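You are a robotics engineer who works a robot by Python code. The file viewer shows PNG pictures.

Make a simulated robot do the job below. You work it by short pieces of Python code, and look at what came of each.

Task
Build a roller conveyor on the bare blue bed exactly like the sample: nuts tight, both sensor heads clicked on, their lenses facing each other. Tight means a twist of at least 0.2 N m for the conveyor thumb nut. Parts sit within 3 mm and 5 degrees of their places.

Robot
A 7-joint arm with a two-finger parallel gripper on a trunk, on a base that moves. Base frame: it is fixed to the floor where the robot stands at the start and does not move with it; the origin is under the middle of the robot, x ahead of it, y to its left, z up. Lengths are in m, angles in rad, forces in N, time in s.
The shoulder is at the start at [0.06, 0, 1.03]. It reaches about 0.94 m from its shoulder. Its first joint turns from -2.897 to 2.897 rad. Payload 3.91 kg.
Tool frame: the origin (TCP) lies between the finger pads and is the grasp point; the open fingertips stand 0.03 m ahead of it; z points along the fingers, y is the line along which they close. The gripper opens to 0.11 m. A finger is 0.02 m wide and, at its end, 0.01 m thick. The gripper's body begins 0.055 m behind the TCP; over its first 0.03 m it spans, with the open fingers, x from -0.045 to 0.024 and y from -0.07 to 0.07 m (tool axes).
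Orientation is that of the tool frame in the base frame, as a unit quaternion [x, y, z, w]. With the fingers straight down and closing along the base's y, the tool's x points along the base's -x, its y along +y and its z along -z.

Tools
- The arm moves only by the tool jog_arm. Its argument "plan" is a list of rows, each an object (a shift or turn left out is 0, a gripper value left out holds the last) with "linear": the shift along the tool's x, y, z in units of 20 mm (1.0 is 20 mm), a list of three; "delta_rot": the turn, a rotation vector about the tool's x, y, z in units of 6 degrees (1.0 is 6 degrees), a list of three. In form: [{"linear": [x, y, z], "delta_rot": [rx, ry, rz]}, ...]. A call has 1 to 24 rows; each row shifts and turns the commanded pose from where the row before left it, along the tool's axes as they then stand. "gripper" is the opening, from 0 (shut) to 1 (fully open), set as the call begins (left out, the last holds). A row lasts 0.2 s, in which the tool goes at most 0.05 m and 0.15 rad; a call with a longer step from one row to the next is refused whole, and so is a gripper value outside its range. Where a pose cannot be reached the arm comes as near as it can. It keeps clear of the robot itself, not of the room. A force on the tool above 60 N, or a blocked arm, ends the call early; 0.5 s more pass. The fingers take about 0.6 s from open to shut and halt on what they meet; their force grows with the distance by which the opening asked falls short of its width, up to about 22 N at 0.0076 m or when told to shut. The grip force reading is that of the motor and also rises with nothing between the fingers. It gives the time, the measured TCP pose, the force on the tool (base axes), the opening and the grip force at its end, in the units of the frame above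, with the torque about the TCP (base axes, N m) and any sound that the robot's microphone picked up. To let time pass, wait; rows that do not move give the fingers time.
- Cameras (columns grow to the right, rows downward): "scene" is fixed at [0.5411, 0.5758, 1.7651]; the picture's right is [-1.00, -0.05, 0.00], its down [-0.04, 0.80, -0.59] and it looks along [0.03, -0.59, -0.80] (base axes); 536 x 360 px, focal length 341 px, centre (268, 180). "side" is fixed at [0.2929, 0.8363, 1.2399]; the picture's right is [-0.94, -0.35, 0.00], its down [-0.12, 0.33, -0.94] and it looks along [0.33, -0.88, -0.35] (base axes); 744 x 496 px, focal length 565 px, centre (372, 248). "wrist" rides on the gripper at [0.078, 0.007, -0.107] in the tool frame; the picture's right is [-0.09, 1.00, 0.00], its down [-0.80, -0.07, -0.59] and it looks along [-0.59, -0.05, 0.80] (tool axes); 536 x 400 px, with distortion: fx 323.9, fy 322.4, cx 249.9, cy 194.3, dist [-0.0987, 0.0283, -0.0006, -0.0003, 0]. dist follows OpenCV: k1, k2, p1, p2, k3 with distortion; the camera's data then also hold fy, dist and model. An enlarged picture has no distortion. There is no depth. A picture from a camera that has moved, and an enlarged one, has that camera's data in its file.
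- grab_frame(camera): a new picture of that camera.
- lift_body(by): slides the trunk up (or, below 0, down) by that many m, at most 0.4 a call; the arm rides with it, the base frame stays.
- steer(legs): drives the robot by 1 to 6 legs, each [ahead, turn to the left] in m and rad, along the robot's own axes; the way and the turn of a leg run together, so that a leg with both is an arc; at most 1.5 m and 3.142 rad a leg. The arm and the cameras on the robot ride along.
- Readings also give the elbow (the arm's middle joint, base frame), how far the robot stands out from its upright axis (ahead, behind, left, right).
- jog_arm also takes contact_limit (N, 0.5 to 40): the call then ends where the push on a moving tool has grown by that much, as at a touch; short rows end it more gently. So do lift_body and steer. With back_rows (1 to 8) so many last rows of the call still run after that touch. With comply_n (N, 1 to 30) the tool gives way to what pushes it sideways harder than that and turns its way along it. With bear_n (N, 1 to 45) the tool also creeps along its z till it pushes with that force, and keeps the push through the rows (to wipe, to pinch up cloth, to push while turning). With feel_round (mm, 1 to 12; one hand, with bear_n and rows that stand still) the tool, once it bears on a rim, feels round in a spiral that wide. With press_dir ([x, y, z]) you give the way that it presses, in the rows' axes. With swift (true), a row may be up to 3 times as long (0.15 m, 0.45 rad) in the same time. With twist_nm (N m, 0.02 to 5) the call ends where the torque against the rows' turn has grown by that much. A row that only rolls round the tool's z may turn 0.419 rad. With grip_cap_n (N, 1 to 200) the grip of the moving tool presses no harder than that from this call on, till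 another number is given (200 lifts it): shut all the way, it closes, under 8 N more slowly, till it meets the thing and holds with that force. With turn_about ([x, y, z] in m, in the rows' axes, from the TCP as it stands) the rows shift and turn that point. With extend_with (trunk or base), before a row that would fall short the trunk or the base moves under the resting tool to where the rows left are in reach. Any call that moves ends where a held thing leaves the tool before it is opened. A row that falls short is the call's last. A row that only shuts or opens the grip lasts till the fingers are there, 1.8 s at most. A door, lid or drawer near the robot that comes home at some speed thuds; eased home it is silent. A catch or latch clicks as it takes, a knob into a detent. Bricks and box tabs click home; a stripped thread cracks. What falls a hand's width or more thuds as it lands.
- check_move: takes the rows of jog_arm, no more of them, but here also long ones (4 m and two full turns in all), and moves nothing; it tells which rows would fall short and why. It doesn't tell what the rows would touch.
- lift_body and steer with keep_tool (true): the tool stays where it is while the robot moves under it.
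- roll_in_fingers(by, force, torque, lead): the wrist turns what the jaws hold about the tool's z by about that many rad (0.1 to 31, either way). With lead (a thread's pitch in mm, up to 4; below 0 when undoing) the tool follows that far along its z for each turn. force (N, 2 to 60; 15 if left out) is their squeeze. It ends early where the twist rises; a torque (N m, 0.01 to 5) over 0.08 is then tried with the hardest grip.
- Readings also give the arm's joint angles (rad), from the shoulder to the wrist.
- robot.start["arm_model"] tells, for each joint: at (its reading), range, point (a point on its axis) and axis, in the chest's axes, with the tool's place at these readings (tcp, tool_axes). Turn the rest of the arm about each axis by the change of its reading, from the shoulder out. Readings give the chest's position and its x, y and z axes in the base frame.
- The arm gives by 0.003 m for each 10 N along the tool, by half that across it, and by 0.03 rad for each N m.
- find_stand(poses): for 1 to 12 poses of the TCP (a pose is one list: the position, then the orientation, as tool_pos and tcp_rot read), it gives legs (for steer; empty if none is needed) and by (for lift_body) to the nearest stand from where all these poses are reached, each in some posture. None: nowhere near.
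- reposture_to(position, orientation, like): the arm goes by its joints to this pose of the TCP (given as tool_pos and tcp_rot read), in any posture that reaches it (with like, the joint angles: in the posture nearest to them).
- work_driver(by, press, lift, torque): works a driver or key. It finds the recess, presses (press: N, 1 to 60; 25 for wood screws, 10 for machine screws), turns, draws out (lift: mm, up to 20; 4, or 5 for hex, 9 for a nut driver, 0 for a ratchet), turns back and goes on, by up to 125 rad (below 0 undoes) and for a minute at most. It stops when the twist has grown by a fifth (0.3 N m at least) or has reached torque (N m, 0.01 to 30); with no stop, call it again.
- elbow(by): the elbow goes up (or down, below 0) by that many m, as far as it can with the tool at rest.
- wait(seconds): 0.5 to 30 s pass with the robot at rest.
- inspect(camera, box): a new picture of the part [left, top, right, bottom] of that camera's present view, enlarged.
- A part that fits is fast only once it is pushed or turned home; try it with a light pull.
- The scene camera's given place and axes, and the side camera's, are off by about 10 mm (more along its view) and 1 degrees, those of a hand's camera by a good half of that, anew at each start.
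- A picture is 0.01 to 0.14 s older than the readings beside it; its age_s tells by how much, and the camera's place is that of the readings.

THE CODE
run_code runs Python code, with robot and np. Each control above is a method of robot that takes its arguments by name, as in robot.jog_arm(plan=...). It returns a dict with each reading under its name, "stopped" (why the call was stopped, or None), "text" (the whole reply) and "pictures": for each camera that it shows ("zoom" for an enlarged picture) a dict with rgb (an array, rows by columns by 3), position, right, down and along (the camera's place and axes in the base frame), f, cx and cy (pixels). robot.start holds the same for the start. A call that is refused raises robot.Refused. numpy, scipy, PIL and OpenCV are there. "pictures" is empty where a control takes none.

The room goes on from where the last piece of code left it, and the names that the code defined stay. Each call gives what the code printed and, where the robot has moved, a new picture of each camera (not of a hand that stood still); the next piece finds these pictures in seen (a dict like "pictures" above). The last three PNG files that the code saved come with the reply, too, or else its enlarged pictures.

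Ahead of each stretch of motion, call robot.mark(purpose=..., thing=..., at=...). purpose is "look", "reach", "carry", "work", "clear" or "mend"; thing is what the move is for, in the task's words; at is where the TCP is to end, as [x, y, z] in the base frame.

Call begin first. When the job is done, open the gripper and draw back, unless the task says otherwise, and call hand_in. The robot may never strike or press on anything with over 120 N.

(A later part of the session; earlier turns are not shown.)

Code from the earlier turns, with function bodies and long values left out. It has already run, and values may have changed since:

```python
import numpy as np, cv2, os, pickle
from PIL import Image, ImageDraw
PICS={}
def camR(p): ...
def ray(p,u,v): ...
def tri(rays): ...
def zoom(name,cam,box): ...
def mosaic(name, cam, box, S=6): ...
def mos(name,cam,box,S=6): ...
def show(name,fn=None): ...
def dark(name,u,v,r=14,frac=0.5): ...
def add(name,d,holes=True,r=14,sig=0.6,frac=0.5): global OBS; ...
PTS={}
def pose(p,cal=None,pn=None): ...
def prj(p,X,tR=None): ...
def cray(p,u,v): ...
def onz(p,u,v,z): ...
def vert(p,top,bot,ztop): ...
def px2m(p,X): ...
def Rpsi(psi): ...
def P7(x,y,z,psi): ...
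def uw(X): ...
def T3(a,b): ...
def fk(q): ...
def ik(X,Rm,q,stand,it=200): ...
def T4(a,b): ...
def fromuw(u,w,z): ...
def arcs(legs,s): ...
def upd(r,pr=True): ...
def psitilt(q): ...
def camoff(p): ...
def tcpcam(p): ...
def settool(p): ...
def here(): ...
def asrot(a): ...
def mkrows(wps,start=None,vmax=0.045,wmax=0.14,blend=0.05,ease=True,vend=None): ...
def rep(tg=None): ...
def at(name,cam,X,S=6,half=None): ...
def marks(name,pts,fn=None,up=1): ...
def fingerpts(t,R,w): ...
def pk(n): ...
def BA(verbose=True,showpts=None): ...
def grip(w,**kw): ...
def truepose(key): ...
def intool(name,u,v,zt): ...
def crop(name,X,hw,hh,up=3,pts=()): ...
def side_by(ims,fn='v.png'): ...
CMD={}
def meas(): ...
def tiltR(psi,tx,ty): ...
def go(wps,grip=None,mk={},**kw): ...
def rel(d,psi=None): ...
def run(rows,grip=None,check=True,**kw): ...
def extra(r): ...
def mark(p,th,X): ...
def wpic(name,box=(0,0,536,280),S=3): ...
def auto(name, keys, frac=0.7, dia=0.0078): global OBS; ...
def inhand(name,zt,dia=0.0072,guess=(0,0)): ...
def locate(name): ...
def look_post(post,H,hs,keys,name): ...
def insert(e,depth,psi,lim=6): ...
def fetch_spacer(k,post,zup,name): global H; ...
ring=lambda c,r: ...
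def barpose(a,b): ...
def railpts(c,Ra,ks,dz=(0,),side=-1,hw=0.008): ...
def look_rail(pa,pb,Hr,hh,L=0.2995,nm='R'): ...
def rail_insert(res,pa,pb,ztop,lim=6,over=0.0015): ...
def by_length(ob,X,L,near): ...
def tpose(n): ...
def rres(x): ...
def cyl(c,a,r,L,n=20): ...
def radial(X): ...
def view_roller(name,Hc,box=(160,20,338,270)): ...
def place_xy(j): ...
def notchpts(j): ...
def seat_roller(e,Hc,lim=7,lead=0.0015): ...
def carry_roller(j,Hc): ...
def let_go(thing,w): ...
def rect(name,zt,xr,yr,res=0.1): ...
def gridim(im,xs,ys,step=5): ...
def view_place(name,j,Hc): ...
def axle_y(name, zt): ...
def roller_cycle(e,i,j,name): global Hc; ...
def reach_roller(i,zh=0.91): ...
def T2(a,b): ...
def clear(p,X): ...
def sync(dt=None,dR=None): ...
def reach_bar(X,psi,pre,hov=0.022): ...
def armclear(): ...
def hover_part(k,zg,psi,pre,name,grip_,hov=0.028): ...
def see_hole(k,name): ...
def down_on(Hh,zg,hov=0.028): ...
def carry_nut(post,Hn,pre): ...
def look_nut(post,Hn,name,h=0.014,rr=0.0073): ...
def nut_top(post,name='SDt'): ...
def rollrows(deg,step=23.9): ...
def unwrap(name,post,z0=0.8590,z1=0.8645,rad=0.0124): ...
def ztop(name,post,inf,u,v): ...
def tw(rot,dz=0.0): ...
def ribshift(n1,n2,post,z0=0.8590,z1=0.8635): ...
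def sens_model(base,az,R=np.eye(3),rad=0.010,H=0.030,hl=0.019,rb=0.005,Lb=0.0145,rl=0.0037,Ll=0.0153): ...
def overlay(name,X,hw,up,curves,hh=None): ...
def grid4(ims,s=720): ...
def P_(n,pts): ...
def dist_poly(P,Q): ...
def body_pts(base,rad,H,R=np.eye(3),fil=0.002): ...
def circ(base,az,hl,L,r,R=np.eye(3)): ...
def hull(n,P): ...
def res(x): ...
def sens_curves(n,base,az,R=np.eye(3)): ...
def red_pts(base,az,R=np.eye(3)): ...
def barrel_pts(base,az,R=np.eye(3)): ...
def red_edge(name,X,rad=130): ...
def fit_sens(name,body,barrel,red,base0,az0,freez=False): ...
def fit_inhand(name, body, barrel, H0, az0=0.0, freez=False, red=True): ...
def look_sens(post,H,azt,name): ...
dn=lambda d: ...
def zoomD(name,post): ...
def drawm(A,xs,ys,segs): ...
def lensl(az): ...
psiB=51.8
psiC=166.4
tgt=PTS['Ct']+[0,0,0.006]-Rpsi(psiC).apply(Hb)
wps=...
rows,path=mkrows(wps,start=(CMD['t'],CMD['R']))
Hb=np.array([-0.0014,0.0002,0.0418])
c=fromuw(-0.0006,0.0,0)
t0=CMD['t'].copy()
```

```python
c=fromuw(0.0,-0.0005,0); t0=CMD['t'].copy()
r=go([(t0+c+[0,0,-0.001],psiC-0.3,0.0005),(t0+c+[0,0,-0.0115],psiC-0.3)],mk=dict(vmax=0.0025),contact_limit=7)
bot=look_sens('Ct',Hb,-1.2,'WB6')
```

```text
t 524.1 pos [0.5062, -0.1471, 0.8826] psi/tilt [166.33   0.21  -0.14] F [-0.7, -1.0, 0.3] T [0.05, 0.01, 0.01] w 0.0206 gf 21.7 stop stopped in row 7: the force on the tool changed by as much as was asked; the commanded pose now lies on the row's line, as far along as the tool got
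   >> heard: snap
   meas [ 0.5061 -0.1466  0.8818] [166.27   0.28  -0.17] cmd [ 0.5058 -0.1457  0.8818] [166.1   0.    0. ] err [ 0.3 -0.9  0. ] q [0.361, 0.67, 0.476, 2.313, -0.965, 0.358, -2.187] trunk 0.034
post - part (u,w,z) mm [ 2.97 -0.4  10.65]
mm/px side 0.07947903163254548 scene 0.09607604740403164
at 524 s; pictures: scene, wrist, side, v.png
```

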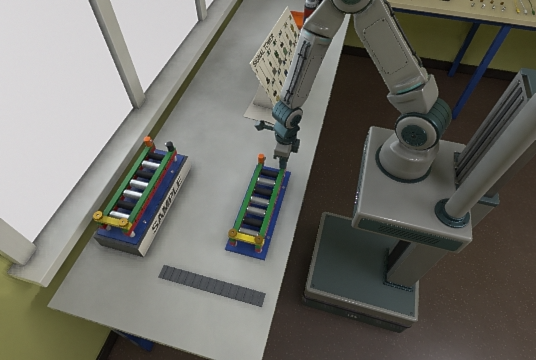

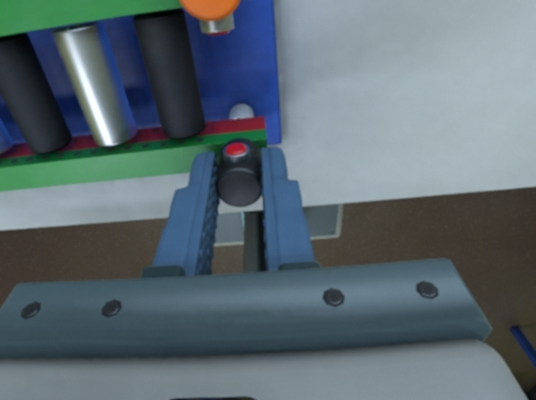

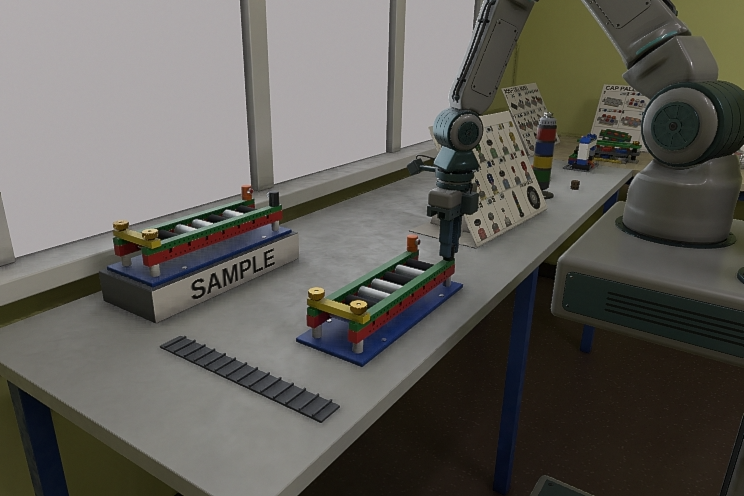

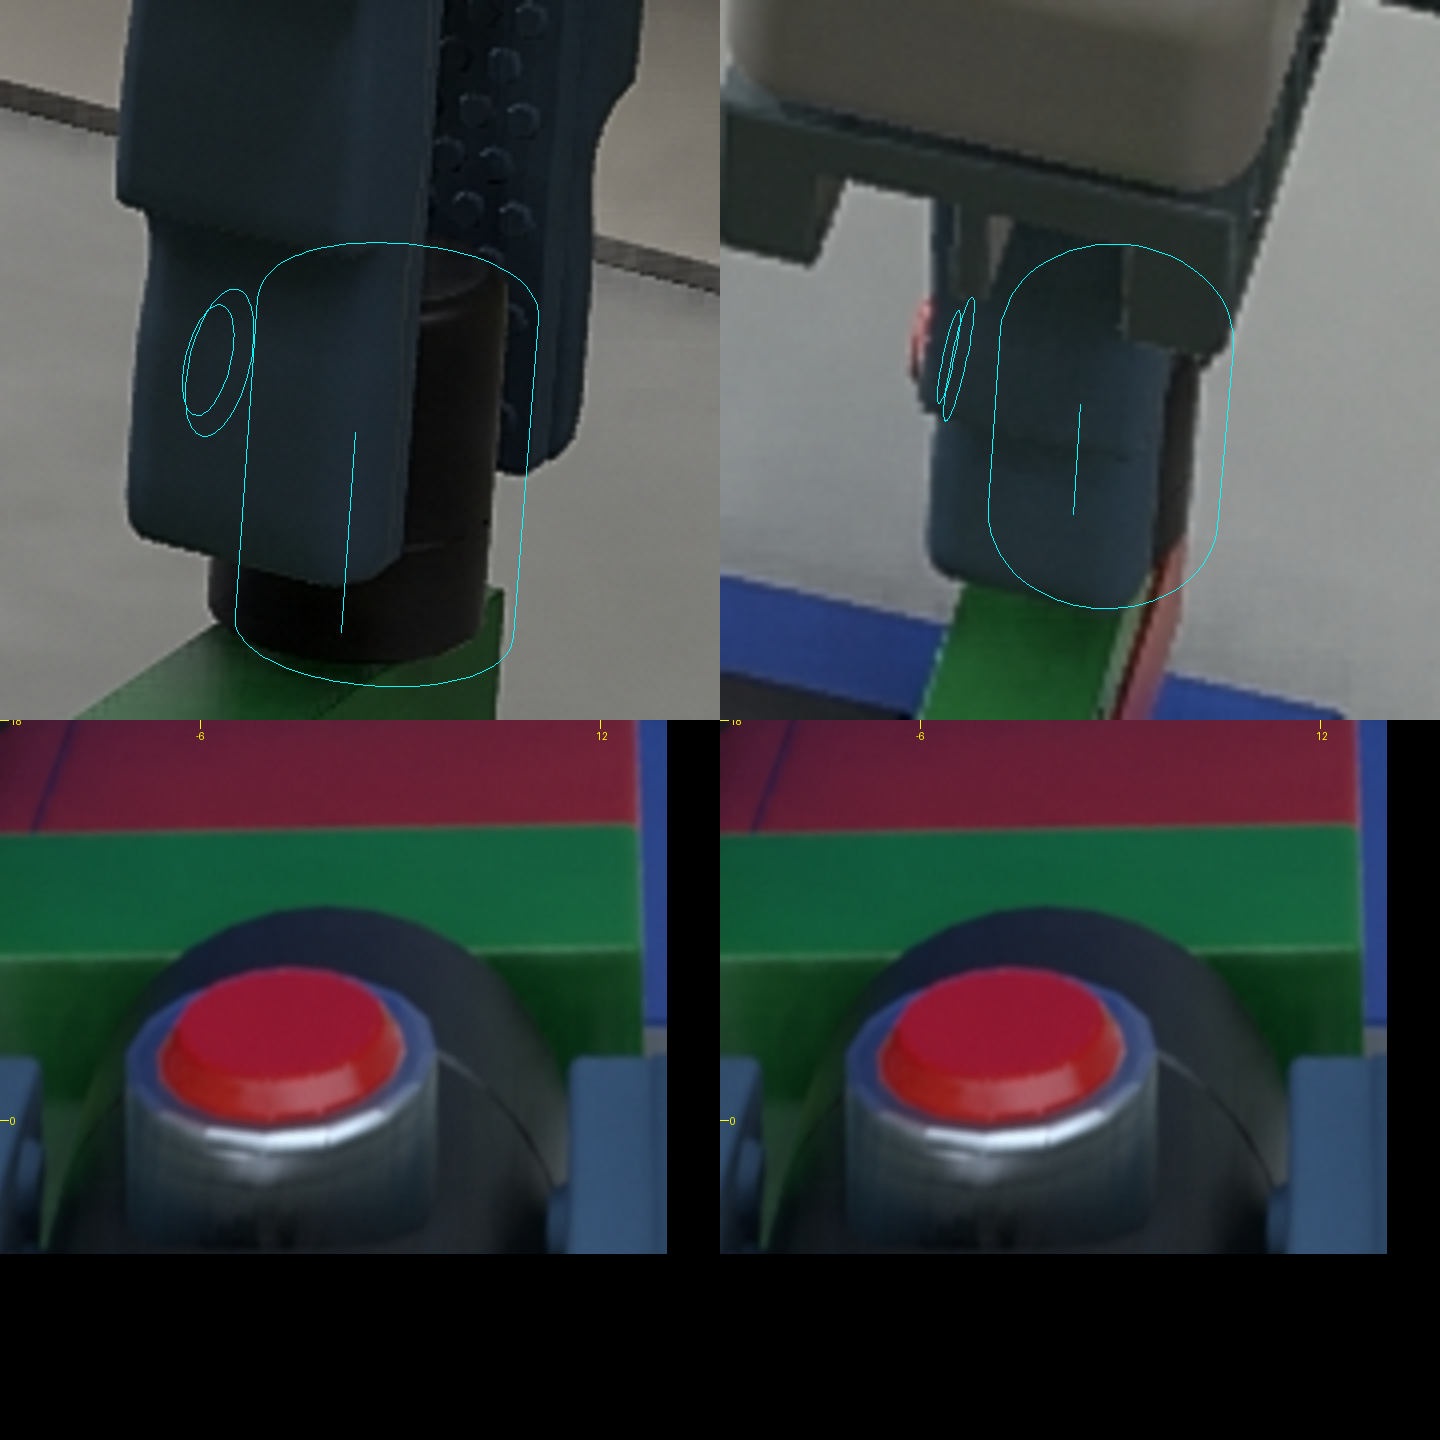

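```python
mark('work','black sensor head',CMD['t'])
r=run([dn(-0.0012),dn(-0.0007),dn(-0.0004)])
q=wpic('WB7',box=(170,0,290,215),S=5)
t,R=here(); zt=t[2]+0.0008-0.8608
A,xs_,ys_=rect('WB7',0.022,(95,-14),(-16,16),res=0.08)
im=drawm(A,xs_,ys_,[[(-1.4,0.2),(-1.4+80*np.cos(np.radians(-0.8)),0.2+80*np.sin(np.radians(-0.8)))]])
a=crop('WB6s',PTS['Ct']+[0,0,.003],70,70,5)[0]; side_by([im,a,zoomD('SD9','Ct')])
```

```text
t 524.8 pos [0.5062, -0.1471, 0.8826] psi/tilt [166.33   0.21  -0.14] F [0.2, -2.7, -6.4] T [0.02, -0.06, 0.01] w 0.0206 gf 22.5 stop None
   meas [ 0.5061 -0.1465  0.8818] [166.26   0.28  -0.18] cmd [ 0.5058 -0.1457  0.8841] [166.1   0.    0. ] err [ 0.3 -0.9 -2.3] q [0.36, 0.67, 0.476, 2.313, -0.965, 0.356, -2.183] trunk 0.034
at 525 s; pictures: scene, wrist, side, v.png
```

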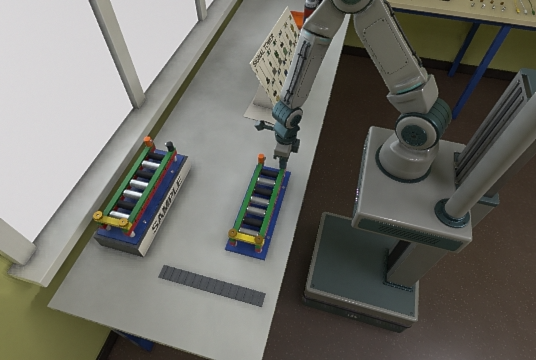

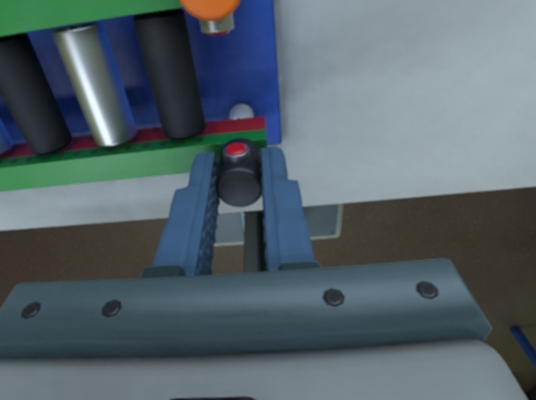

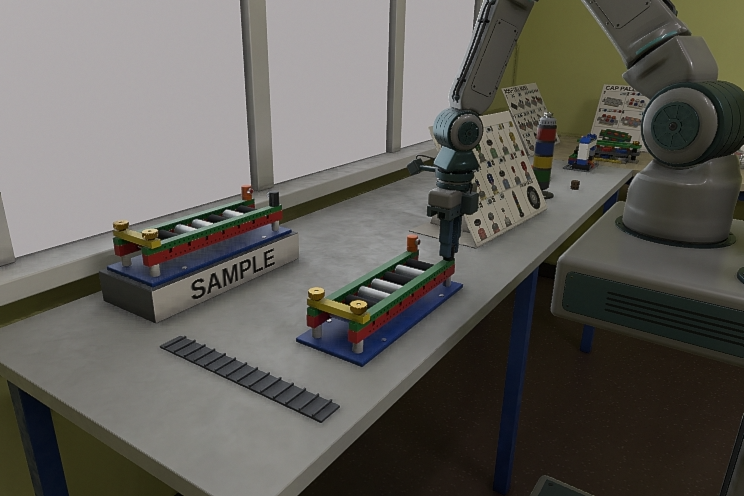

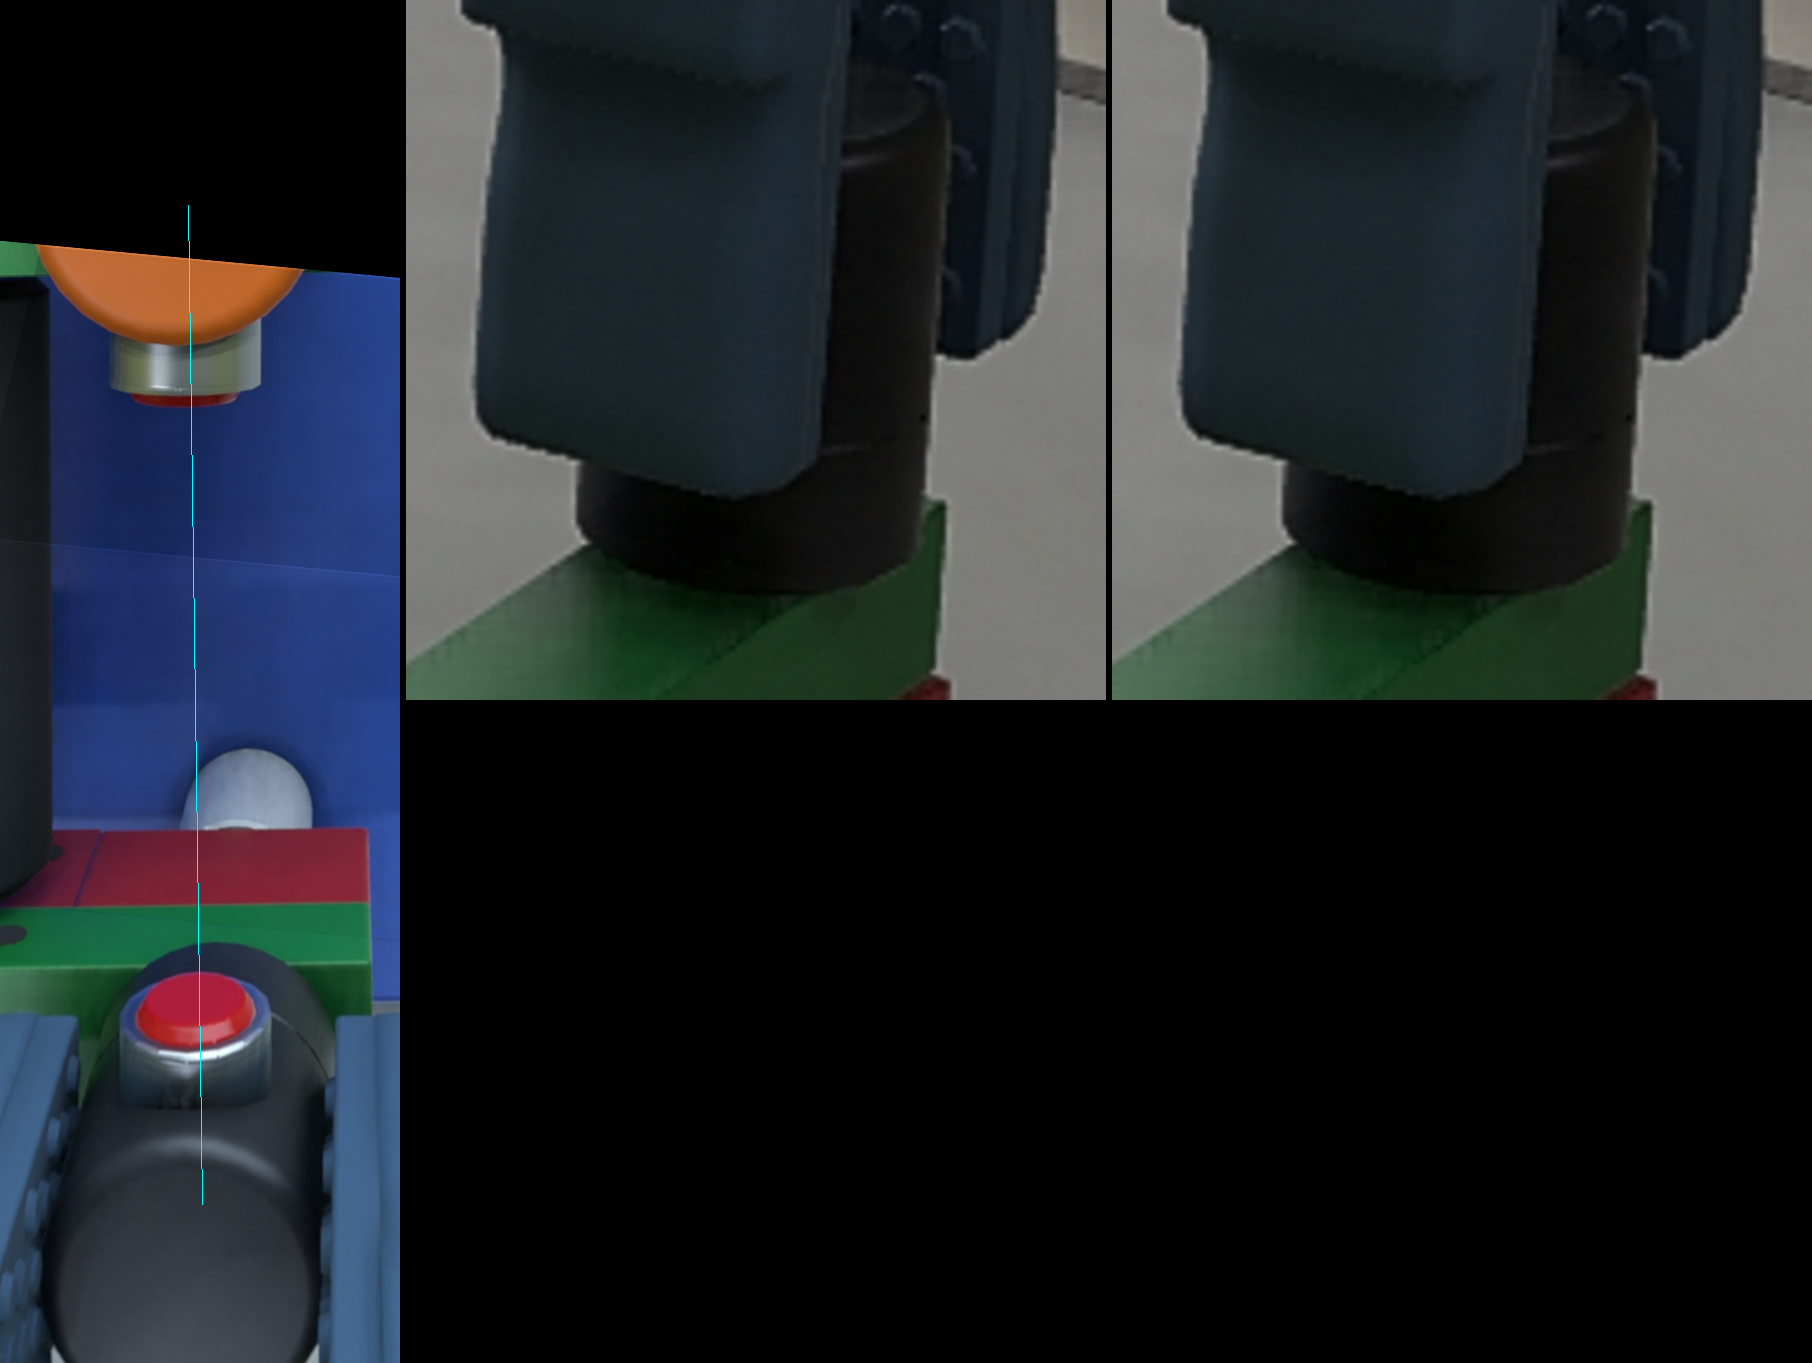

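```python
end=CMD['t']+[0,0,0.14]
mark('clear','black sensor head',end)
r=grip(0.05)
r=go([(end,psiC-0.3)])
mos('FS','side',(285,225,475,372),S=5); mos('FSs','side',(95,175,300,292),S=5)
mos('FC','scene',(215,145,305,268),S=6); mos('FCs','scene',(85,128,198,250),S=6)
I=lambda n:Image.fromarray(PICS[n]['rgb'])
side_by([I('FSs'),I('FS')],'f1.png'); side_by([I('FCs'),I('FC')],'f2.png')
```

```text
t 525.8 pos [0.5063, -0.1469, 0.8825] psi/tilt [166.33   0.21  -0.14] F [0.0, -0.9, 0.6] T [0.03, 0.03, 0.01] w 0.0506 gf 0.2 stop None
   >> mean force: [-0.12, -0.48, -0.15]
t 527.4 pos [0.5063, -0.1461, 1.0234] psi/tilt [166.33   0.21  -0.14] F [0.0, 0.3, 0.0] T [-0.01, 0.01, 0.02] w 0.0506 gf 0.1 stop None
   meas [ 0.5064 -0.1453  1.0231] [166.33   0.26  -0.23] cmd [ 0.5058 -0.1457  1.0241] [166.1   0.    0. ] err [ 0.7  0.4 -0.9] q [0.77, 0.377, 0.951, 2.279, -0.494, 0.691, -2.601] trunk 0.034
at 527 s; pictures: scene, wrist, side, f1.png, f2.png
```

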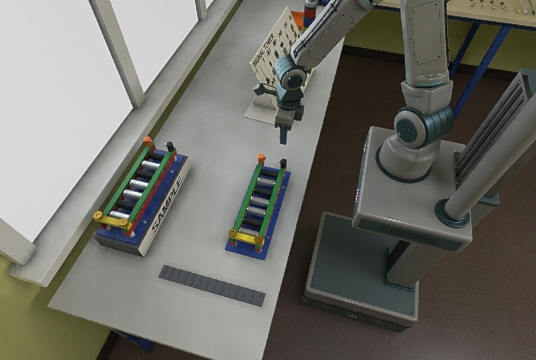

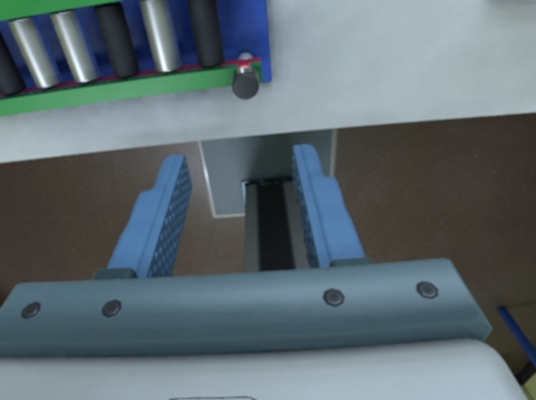

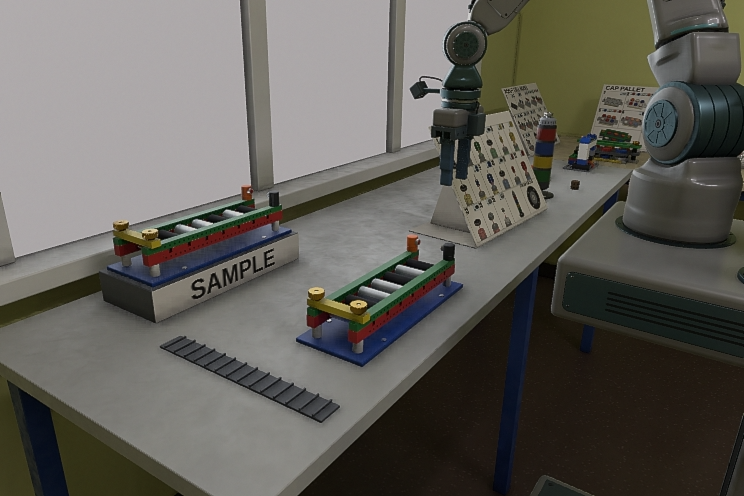

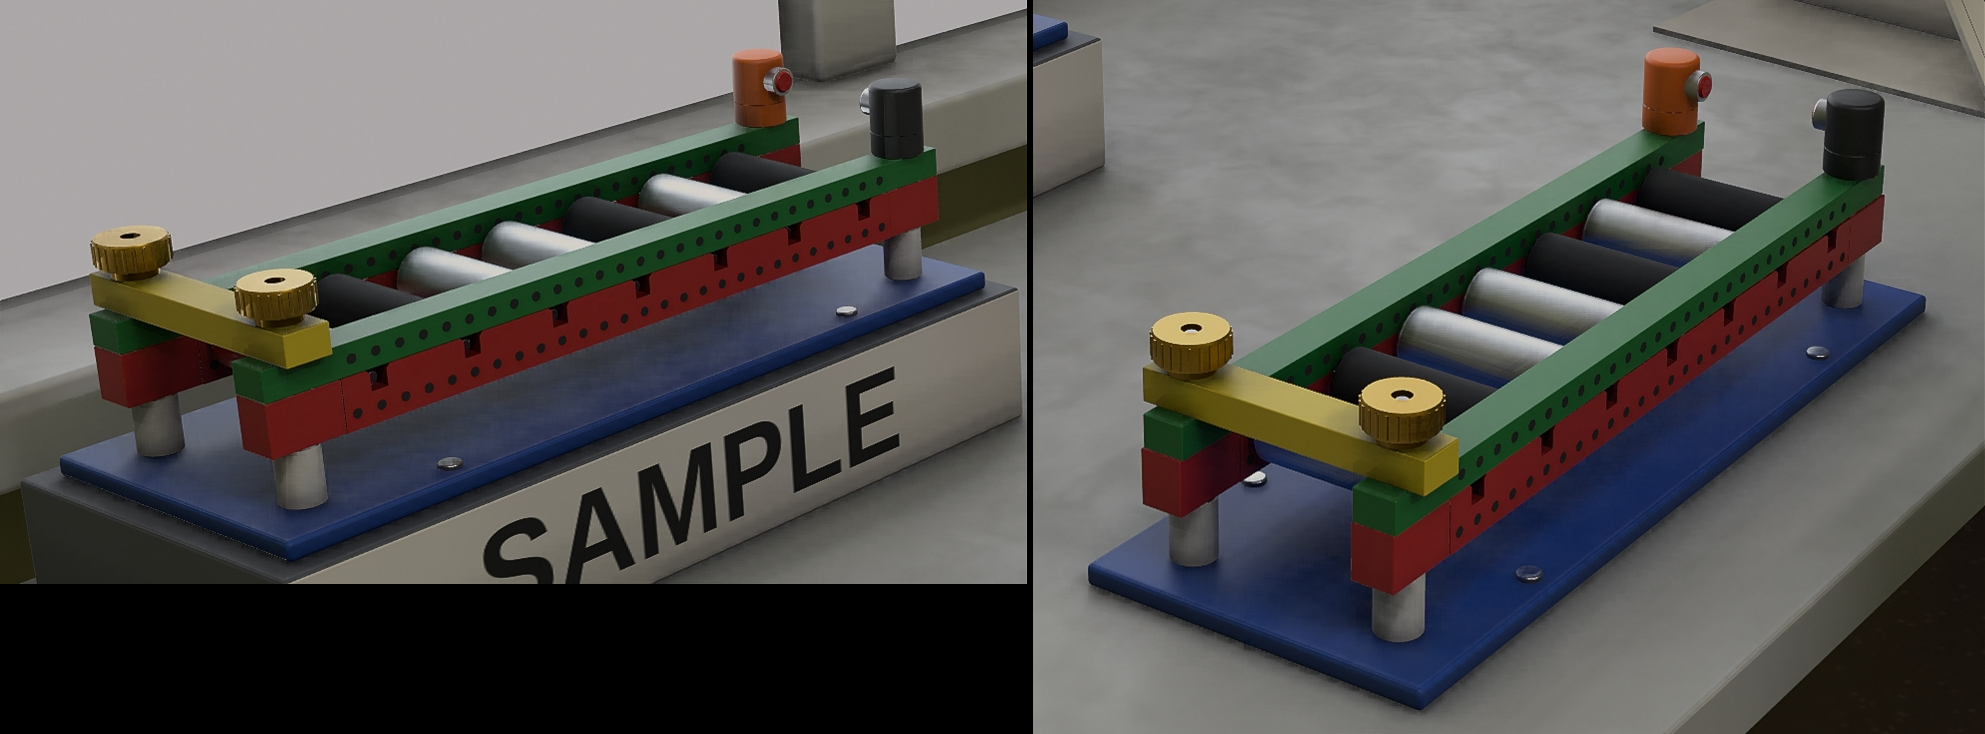

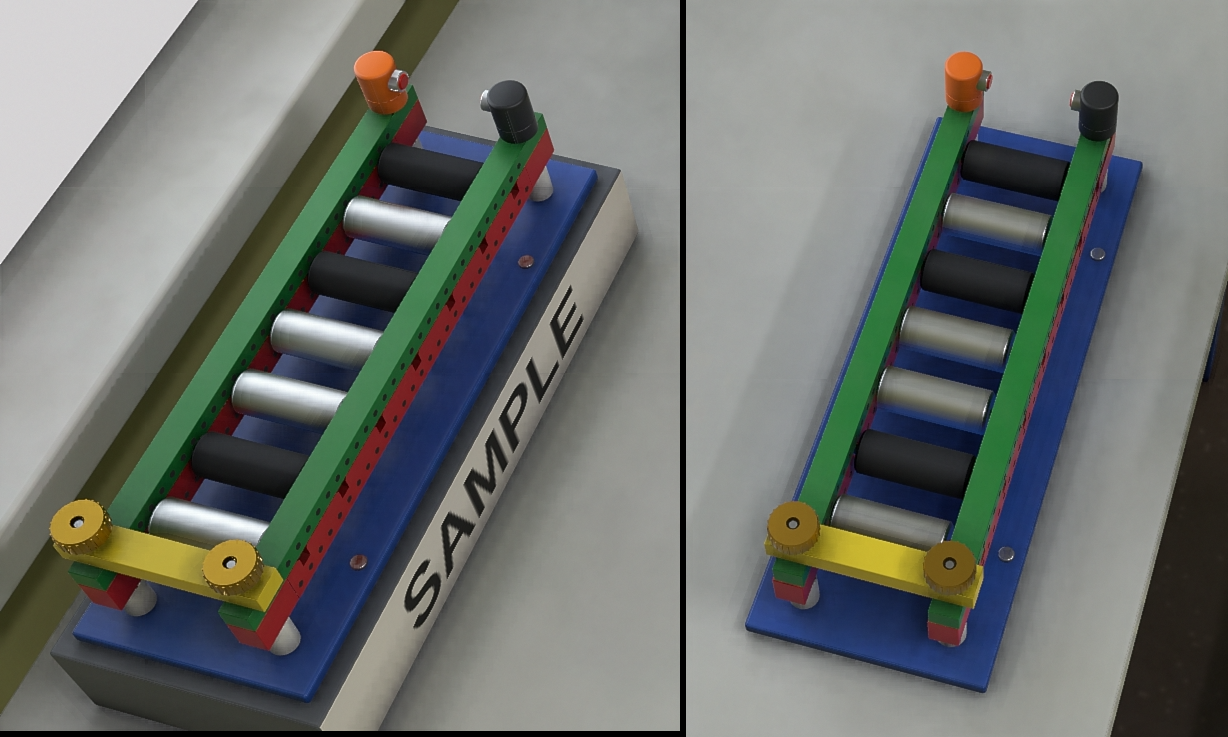

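```python
ims=[]
at('ZF1','side',(PTS['Ct']+PTS['Dt'])/2+[0,0,.005],half=(45,30)); at('ZF2','scene',(PTS['Ct']+PTS['Dt'])/2+[0,0,.005],half=(30,20))
M=(PTS['Ct']+PTS['Dt'])/2+[0,0,.005]
cv=lambda n:sens_curves(n,np.array([*PTS['Dt'][:2],0.841]),167.05)+sens_curves(n,np.array([*PTS['Ct'][:2],0.841]),-12.95)
a=overlay('ZF1',M,190,4,cv('ZF1'),100); b=overlay('ZF2',M,130,6,cv('ZF2'),70)
W=Image.new('RGB',(1560,1640)); W.paste(a,(0,0)); W.paste(b,(0,800)); W.save('f3.png')
at('ZB','side',PTS['Bt']+[0,0,.005],half=(40,30)); at('ZA','side',PTS['At']+[0,0,.01],half=(40,30))
print('B',ribshift('SD_f','ZB','Bt'),'A',ribshift('SA_s','ZA','At'))
```

```text
B (np.float64(0.0), np.float64(0.9822467400861697)) A (np.float64(0.0), np.float64(0.9764247583426477))
at 527 s; pictures: f3.png
```

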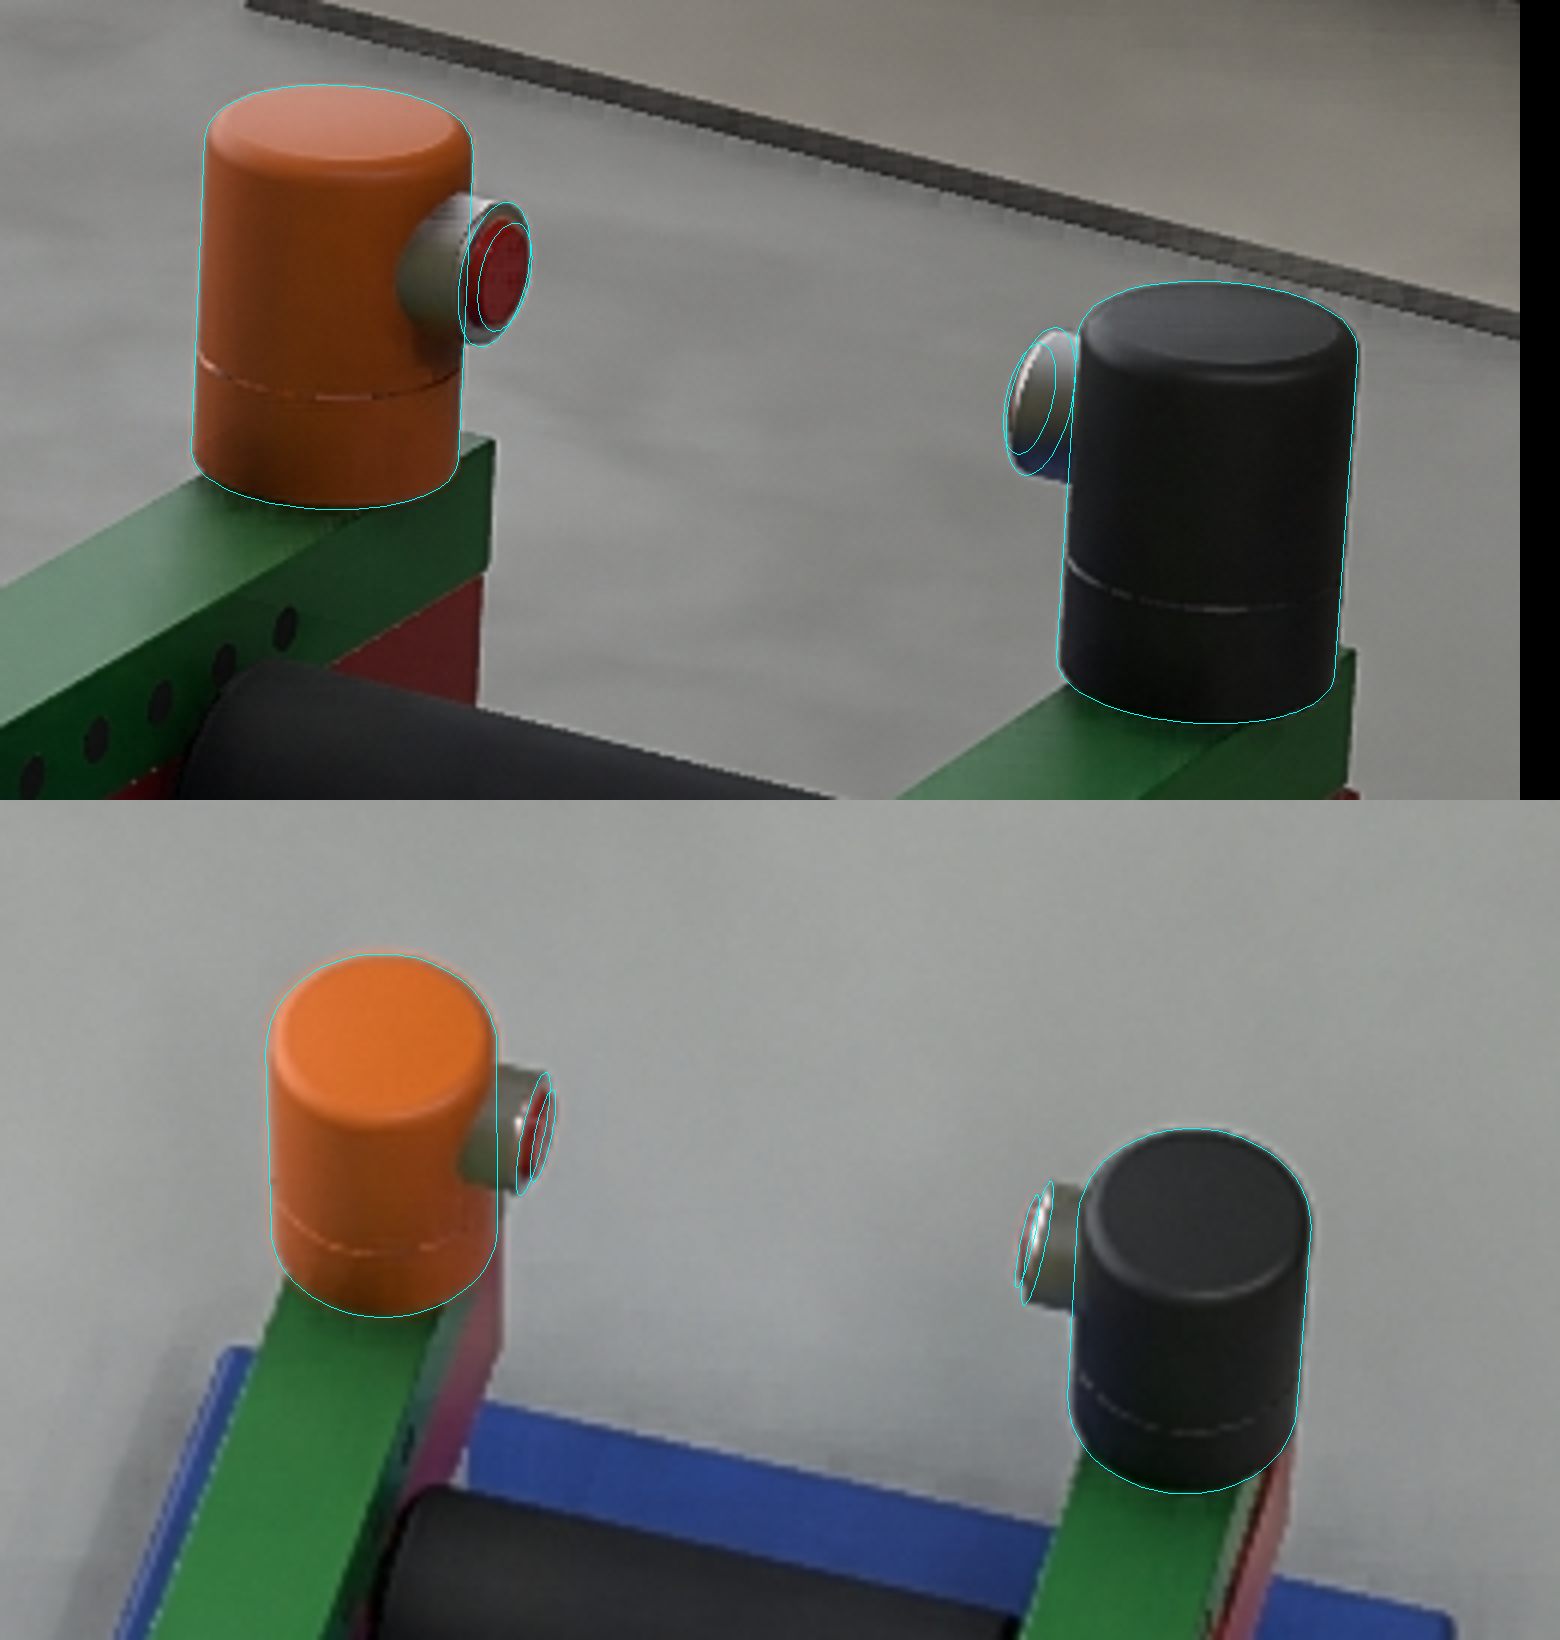

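Request:
hand_in()

```text
Handed in.
```

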